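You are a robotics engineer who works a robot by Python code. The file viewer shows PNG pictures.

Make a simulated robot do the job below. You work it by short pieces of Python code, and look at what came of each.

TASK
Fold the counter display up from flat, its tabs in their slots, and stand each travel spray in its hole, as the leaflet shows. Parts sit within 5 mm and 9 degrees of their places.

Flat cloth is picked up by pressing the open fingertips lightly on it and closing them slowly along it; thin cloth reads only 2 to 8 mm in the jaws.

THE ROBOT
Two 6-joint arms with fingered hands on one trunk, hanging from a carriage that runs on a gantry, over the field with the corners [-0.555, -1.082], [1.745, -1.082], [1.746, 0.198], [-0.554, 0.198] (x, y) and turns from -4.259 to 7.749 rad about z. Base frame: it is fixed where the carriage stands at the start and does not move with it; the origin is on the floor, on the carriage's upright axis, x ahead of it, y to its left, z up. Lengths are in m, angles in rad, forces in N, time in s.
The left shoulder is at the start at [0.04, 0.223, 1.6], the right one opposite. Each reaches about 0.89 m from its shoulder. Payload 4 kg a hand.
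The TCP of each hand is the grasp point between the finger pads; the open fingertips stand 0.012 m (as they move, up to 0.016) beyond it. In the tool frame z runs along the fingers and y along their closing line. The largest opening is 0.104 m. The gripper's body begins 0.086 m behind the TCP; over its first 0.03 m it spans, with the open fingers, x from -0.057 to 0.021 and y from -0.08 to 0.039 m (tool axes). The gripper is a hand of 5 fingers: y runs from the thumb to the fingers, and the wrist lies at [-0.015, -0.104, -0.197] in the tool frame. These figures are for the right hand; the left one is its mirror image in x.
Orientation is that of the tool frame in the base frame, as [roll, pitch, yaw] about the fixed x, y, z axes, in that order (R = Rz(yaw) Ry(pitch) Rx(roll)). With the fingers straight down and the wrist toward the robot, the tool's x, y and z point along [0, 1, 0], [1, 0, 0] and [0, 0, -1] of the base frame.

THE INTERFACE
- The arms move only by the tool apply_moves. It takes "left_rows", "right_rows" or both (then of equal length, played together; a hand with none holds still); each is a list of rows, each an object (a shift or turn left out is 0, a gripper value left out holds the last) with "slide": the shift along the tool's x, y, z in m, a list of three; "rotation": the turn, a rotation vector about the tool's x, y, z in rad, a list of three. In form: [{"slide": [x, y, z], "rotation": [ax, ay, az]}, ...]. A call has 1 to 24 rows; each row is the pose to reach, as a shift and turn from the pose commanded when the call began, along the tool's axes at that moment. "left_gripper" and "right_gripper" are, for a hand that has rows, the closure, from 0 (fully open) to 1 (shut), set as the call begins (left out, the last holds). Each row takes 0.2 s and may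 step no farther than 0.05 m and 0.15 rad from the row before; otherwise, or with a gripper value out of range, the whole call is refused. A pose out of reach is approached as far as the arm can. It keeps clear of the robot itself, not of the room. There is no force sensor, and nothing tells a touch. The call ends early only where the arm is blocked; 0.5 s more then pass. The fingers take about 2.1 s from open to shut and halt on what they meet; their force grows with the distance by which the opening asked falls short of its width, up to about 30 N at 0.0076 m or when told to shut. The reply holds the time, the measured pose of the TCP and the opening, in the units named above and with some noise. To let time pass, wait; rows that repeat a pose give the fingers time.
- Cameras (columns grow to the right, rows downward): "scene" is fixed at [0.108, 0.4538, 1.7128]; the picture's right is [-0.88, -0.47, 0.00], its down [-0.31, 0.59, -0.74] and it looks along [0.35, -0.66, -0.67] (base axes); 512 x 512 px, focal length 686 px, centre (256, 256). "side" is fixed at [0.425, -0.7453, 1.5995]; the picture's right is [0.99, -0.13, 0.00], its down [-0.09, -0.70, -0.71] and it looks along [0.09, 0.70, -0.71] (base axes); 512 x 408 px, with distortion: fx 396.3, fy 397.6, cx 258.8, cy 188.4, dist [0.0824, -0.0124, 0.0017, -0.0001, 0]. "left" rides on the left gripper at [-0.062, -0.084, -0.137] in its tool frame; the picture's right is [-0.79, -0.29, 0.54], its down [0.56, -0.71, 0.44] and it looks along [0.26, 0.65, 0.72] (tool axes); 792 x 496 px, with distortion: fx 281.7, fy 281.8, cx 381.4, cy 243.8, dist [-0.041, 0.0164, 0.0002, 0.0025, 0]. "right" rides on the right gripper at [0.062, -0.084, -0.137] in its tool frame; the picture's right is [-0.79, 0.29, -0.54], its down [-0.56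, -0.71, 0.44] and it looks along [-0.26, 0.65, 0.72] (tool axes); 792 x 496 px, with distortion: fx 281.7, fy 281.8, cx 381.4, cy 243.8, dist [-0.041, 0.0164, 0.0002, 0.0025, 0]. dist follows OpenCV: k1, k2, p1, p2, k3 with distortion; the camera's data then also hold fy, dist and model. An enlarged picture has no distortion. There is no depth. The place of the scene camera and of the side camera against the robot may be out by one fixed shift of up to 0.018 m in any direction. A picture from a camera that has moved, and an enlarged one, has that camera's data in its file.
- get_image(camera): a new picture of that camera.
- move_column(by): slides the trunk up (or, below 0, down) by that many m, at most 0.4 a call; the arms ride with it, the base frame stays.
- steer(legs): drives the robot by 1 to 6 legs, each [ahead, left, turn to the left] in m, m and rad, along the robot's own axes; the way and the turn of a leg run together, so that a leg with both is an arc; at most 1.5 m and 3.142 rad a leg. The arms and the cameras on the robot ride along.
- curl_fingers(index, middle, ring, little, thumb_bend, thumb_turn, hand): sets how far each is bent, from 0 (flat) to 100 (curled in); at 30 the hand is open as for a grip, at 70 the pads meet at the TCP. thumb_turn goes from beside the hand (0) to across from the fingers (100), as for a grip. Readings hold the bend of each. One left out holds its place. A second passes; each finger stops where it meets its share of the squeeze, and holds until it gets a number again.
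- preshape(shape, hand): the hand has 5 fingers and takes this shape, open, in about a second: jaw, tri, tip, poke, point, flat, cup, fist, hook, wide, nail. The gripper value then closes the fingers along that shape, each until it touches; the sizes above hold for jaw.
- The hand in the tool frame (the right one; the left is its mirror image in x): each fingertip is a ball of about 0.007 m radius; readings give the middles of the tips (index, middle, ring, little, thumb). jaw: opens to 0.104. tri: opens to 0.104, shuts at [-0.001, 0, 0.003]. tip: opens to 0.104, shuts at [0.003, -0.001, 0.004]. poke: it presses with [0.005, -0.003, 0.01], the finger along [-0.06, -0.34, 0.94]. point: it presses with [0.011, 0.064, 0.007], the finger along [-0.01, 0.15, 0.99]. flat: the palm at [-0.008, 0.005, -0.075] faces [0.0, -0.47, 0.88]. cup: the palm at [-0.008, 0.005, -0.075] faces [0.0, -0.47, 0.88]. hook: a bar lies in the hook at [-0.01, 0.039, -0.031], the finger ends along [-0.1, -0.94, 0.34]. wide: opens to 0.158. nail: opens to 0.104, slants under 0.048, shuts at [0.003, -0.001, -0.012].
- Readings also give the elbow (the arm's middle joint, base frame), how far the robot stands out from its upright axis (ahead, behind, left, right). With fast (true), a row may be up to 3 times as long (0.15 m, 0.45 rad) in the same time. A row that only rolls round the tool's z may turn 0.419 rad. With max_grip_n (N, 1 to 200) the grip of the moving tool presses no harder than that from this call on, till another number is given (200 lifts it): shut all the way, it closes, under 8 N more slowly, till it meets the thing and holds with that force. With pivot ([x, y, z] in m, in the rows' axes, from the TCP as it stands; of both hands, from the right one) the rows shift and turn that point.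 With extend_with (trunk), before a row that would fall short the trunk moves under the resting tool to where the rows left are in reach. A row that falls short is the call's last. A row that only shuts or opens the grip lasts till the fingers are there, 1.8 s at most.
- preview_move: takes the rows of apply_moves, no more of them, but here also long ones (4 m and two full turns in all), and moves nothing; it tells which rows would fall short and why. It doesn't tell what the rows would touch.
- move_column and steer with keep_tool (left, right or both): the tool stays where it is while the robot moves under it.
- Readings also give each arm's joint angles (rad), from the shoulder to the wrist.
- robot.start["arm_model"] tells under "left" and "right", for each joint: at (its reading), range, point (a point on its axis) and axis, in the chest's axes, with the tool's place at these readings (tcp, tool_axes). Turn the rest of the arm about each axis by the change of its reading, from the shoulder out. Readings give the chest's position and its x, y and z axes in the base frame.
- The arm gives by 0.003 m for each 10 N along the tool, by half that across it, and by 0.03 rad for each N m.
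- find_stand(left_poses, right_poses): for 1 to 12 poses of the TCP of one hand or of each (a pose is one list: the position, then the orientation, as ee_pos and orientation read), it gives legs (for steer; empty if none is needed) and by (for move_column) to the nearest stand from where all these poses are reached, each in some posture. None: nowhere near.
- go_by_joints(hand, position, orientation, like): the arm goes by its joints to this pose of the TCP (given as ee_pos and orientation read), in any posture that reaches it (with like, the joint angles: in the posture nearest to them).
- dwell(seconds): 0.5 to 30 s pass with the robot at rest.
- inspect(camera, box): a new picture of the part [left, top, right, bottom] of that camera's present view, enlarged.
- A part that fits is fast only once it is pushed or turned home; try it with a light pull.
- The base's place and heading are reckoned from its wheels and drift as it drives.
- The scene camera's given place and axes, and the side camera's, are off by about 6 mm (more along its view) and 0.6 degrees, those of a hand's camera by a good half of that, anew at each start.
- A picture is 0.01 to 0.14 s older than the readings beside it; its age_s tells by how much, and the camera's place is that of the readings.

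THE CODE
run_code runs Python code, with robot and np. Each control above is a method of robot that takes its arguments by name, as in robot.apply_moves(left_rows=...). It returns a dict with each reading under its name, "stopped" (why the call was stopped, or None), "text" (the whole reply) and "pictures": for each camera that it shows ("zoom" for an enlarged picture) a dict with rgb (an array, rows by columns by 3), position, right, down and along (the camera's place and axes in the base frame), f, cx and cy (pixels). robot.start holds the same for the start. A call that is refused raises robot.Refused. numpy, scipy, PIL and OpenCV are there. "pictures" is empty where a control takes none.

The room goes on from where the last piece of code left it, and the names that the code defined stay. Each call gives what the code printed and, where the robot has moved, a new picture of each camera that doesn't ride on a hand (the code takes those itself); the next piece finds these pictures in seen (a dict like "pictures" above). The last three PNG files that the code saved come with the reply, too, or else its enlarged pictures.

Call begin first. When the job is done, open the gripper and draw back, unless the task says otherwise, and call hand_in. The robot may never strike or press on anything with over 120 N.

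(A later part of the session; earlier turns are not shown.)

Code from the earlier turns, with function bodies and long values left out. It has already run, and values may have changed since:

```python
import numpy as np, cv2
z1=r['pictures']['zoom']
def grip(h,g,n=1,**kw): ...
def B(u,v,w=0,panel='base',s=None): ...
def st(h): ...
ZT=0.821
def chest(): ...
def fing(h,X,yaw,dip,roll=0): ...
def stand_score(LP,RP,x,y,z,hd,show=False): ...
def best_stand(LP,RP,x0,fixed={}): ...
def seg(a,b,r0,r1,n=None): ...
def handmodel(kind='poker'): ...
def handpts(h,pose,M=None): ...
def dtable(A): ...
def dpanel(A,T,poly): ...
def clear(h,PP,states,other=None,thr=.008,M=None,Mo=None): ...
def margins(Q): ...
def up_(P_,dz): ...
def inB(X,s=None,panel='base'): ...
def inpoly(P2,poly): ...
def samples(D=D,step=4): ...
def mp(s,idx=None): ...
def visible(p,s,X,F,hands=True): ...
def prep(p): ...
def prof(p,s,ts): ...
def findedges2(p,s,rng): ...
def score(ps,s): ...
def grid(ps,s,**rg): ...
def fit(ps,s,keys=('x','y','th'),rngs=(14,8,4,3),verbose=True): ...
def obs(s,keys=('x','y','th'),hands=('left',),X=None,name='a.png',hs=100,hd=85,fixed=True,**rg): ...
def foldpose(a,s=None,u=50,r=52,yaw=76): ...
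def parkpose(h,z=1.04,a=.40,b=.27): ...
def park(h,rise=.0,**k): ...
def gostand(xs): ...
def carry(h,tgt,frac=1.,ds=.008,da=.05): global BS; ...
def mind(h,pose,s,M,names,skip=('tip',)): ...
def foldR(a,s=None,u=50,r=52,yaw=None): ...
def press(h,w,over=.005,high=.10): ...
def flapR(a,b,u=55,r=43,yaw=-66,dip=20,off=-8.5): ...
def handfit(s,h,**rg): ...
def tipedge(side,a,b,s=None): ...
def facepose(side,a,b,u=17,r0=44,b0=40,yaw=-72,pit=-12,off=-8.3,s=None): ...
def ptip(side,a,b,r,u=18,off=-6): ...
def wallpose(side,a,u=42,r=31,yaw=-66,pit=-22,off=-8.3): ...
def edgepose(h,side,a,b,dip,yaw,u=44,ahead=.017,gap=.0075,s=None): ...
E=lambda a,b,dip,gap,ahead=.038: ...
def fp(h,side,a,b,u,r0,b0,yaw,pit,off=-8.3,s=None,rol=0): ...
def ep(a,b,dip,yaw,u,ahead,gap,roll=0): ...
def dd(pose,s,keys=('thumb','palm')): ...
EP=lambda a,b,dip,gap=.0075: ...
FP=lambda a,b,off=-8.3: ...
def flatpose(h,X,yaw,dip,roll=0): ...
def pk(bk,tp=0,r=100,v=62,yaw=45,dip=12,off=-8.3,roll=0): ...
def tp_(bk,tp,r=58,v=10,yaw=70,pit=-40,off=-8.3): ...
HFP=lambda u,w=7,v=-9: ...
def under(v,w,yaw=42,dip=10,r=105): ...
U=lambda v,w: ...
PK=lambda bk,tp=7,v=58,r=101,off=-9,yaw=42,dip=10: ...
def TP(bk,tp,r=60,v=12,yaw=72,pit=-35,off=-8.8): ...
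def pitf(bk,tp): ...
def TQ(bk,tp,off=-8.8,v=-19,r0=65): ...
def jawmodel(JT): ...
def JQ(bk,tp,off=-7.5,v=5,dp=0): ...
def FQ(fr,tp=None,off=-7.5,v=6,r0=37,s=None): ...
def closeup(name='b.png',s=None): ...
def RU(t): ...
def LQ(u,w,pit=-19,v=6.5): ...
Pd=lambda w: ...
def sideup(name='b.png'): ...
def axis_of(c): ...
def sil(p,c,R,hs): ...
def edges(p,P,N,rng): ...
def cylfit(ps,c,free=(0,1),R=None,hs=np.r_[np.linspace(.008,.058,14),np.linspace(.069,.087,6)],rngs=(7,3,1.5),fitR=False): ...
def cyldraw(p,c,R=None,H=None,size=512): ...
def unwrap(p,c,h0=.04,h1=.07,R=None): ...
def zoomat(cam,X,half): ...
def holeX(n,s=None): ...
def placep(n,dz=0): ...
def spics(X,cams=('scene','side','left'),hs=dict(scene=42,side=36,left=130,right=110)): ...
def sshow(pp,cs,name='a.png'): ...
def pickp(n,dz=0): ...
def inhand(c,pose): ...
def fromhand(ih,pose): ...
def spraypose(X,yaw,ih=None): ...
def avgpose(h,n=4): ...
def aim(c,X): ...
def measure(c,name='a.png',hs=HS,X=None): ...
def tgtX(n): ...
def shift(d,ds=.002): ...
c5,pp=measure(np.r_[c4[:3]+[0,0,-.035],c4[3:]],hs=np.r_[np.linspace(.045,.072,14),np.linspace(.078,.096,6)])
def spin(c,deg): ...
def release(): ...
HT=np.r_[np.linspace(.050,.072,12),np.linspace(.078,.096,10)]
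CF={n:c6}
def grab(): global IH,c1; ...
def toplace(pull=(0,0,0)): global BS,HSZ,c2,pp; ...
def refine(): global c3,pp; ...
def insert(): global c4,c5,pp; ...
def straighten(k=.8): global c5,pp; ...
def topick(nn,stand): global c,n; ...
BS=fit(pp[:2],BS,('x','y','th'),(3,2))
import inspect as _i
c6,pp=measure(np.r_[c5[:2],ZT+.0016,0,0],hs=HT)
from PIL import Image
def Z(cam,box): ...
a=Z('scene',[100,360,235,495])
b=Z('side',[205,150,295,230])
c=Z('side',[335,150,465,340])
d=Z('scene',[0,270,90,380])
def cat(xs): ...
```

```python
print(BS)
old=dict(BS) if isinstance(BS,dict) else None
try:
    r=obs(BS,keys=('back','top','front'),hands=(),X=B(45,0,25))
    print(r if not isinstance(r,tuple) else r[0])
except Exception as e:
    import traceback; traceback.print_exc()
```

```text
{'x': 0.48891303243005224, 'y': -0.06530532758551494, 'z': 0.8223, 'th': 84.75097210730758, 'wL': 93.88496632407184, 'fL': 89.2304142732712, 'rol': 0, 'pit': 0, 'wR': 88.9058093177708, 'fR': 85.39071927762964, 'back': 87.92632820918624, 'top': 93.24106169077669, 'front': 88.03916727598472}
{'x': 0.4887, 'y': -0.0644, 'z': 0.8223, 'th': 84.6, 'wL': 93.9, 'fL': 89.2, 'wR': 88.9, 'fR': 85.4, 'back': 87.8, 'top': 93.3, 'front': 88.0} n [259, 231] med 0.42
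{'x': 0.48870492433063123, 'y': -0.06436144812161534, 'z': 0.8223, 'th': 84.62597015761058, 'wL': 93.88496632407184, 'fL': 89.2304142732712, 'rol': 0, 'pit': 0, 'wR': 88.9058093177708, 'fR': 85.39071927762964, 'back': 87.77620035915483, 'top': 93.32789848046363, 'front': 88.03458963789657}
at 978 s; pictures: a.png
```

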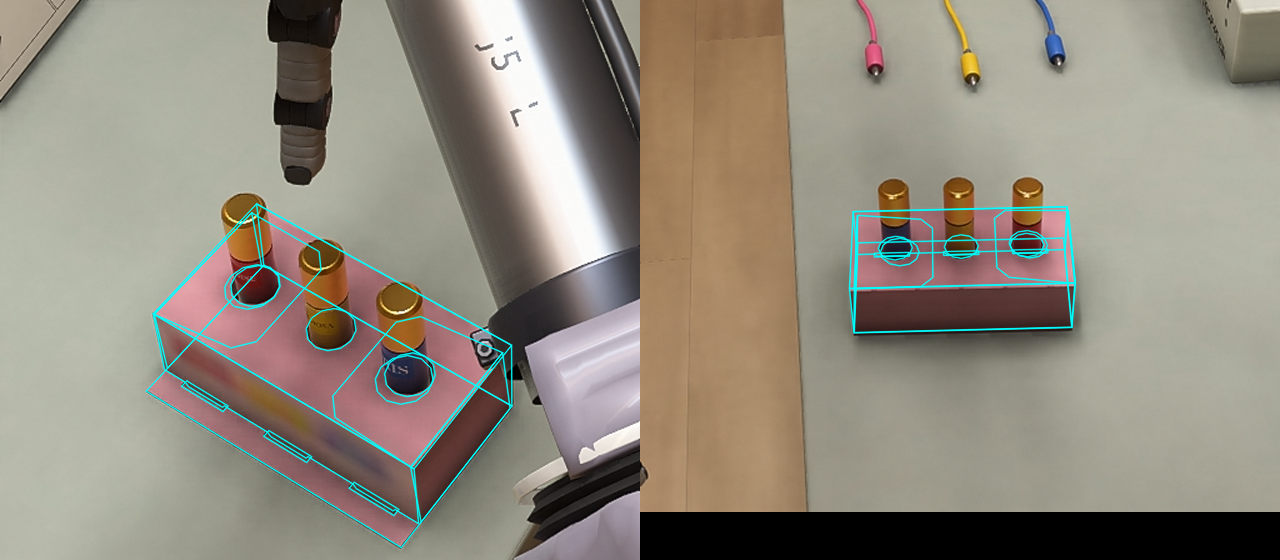

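```python
grip('right',0,n=8)
r=robot.steer(legs=[[-0.18,0,0]])
print(r['stopped']); 
r=robot.dwell(seconds=5)
print(r['text'][:1500])
a=Z('scene',[105,365,232,492]); b=Z('side',[205,150,295,230]); c=Z('scene',[110,415,205,490])
Image.fromarray(cat([a,b,c])).save('f1.png')
```

```text
None
clock: 991.6
left_ee_pos: [0.2937, 0.0867, 1.1215]
left_orientation: [3.136, 0.0, 0.484]
left_grip_width: 0.0984
left_shape: tri
left_bend: [31.0, 30.0, 95.0, 96.0, 33.0, 98.0]
left_fingertips: [[-0.0103, 0.0567, 0.0035], [0.01, 0.0586, 0.0037], [0.0264, -0.0076, -0.0553], [0.0416, -0.0101, -0.0621], [0.0002, -0.0592, 0.0017]]
left_joint angles: [-0.171, 0.323, 0.0, 2.196, 0.593, -1.388, -0.372]
left_elbow: [-0.0182, 0.3191, 1.2345]
right_ee_pos: [0.0828, -0.18, 0.9516]
right_orientation: [2.929, 0.001, 2.361]
right_grip_width: 0.0988
right_shape: jaw
right_bend: [30.0, 30.0, 30.0, 30.0, 34.0, 98.0]
right_fingertips: [[0.0109, 0.0597, 0.0032], [-0.0099, 0.0592, 0.0039], [-0.0308, 0.0591, -0.0007], [-0.0554, 0.0552, -0.018], [0.0003, -0.0585, 0.0018]]
right_joint angles: [-0.192, -0.171, 0.0, 1.702, 0.682, -1.318, -1.436]
right_elbow: [-0.258, -0.1136, 1.2203]
trunk travel left (down, up): [-0.73, 0.07]
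robot x, y, heading: [-0.185, 0.0334, -0.481]
stands out: [0.473, 0.094, 0.397, 0.287]
chest position: [-0.1848, 0.0347, 1.5572]
chest axes: [[0.8876, -0.4606, 0.0], [0.4606, 0.8876, 0.0], [0.0, 0.0, 1.0]]
at 992 s; pictures: scene, side, f1.png
```

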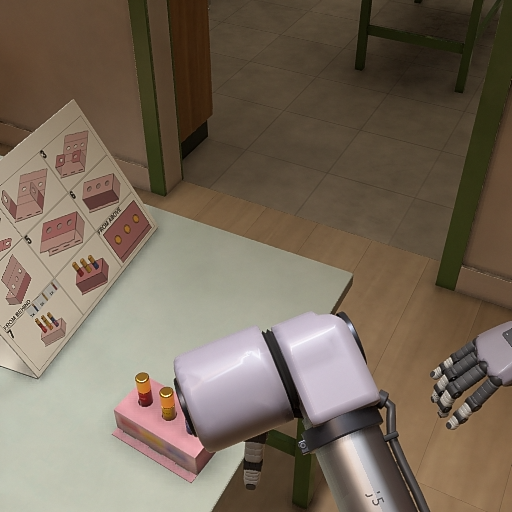

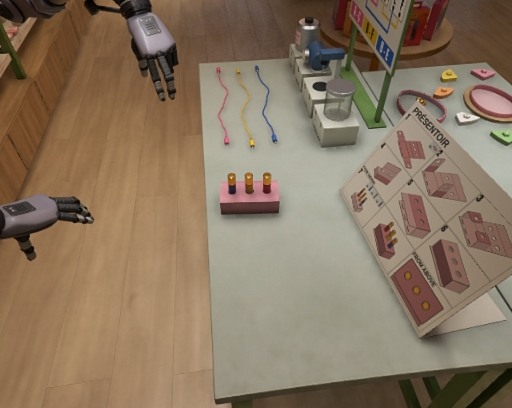

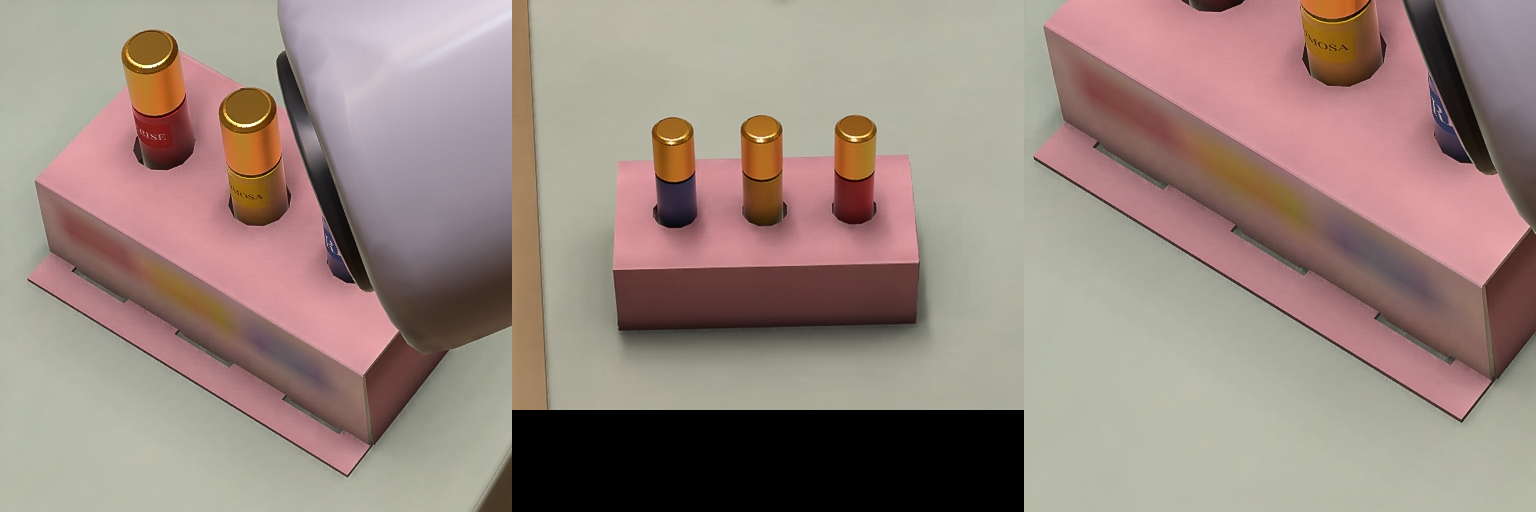

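Request:
hand_in()

```text
Handed in.
```

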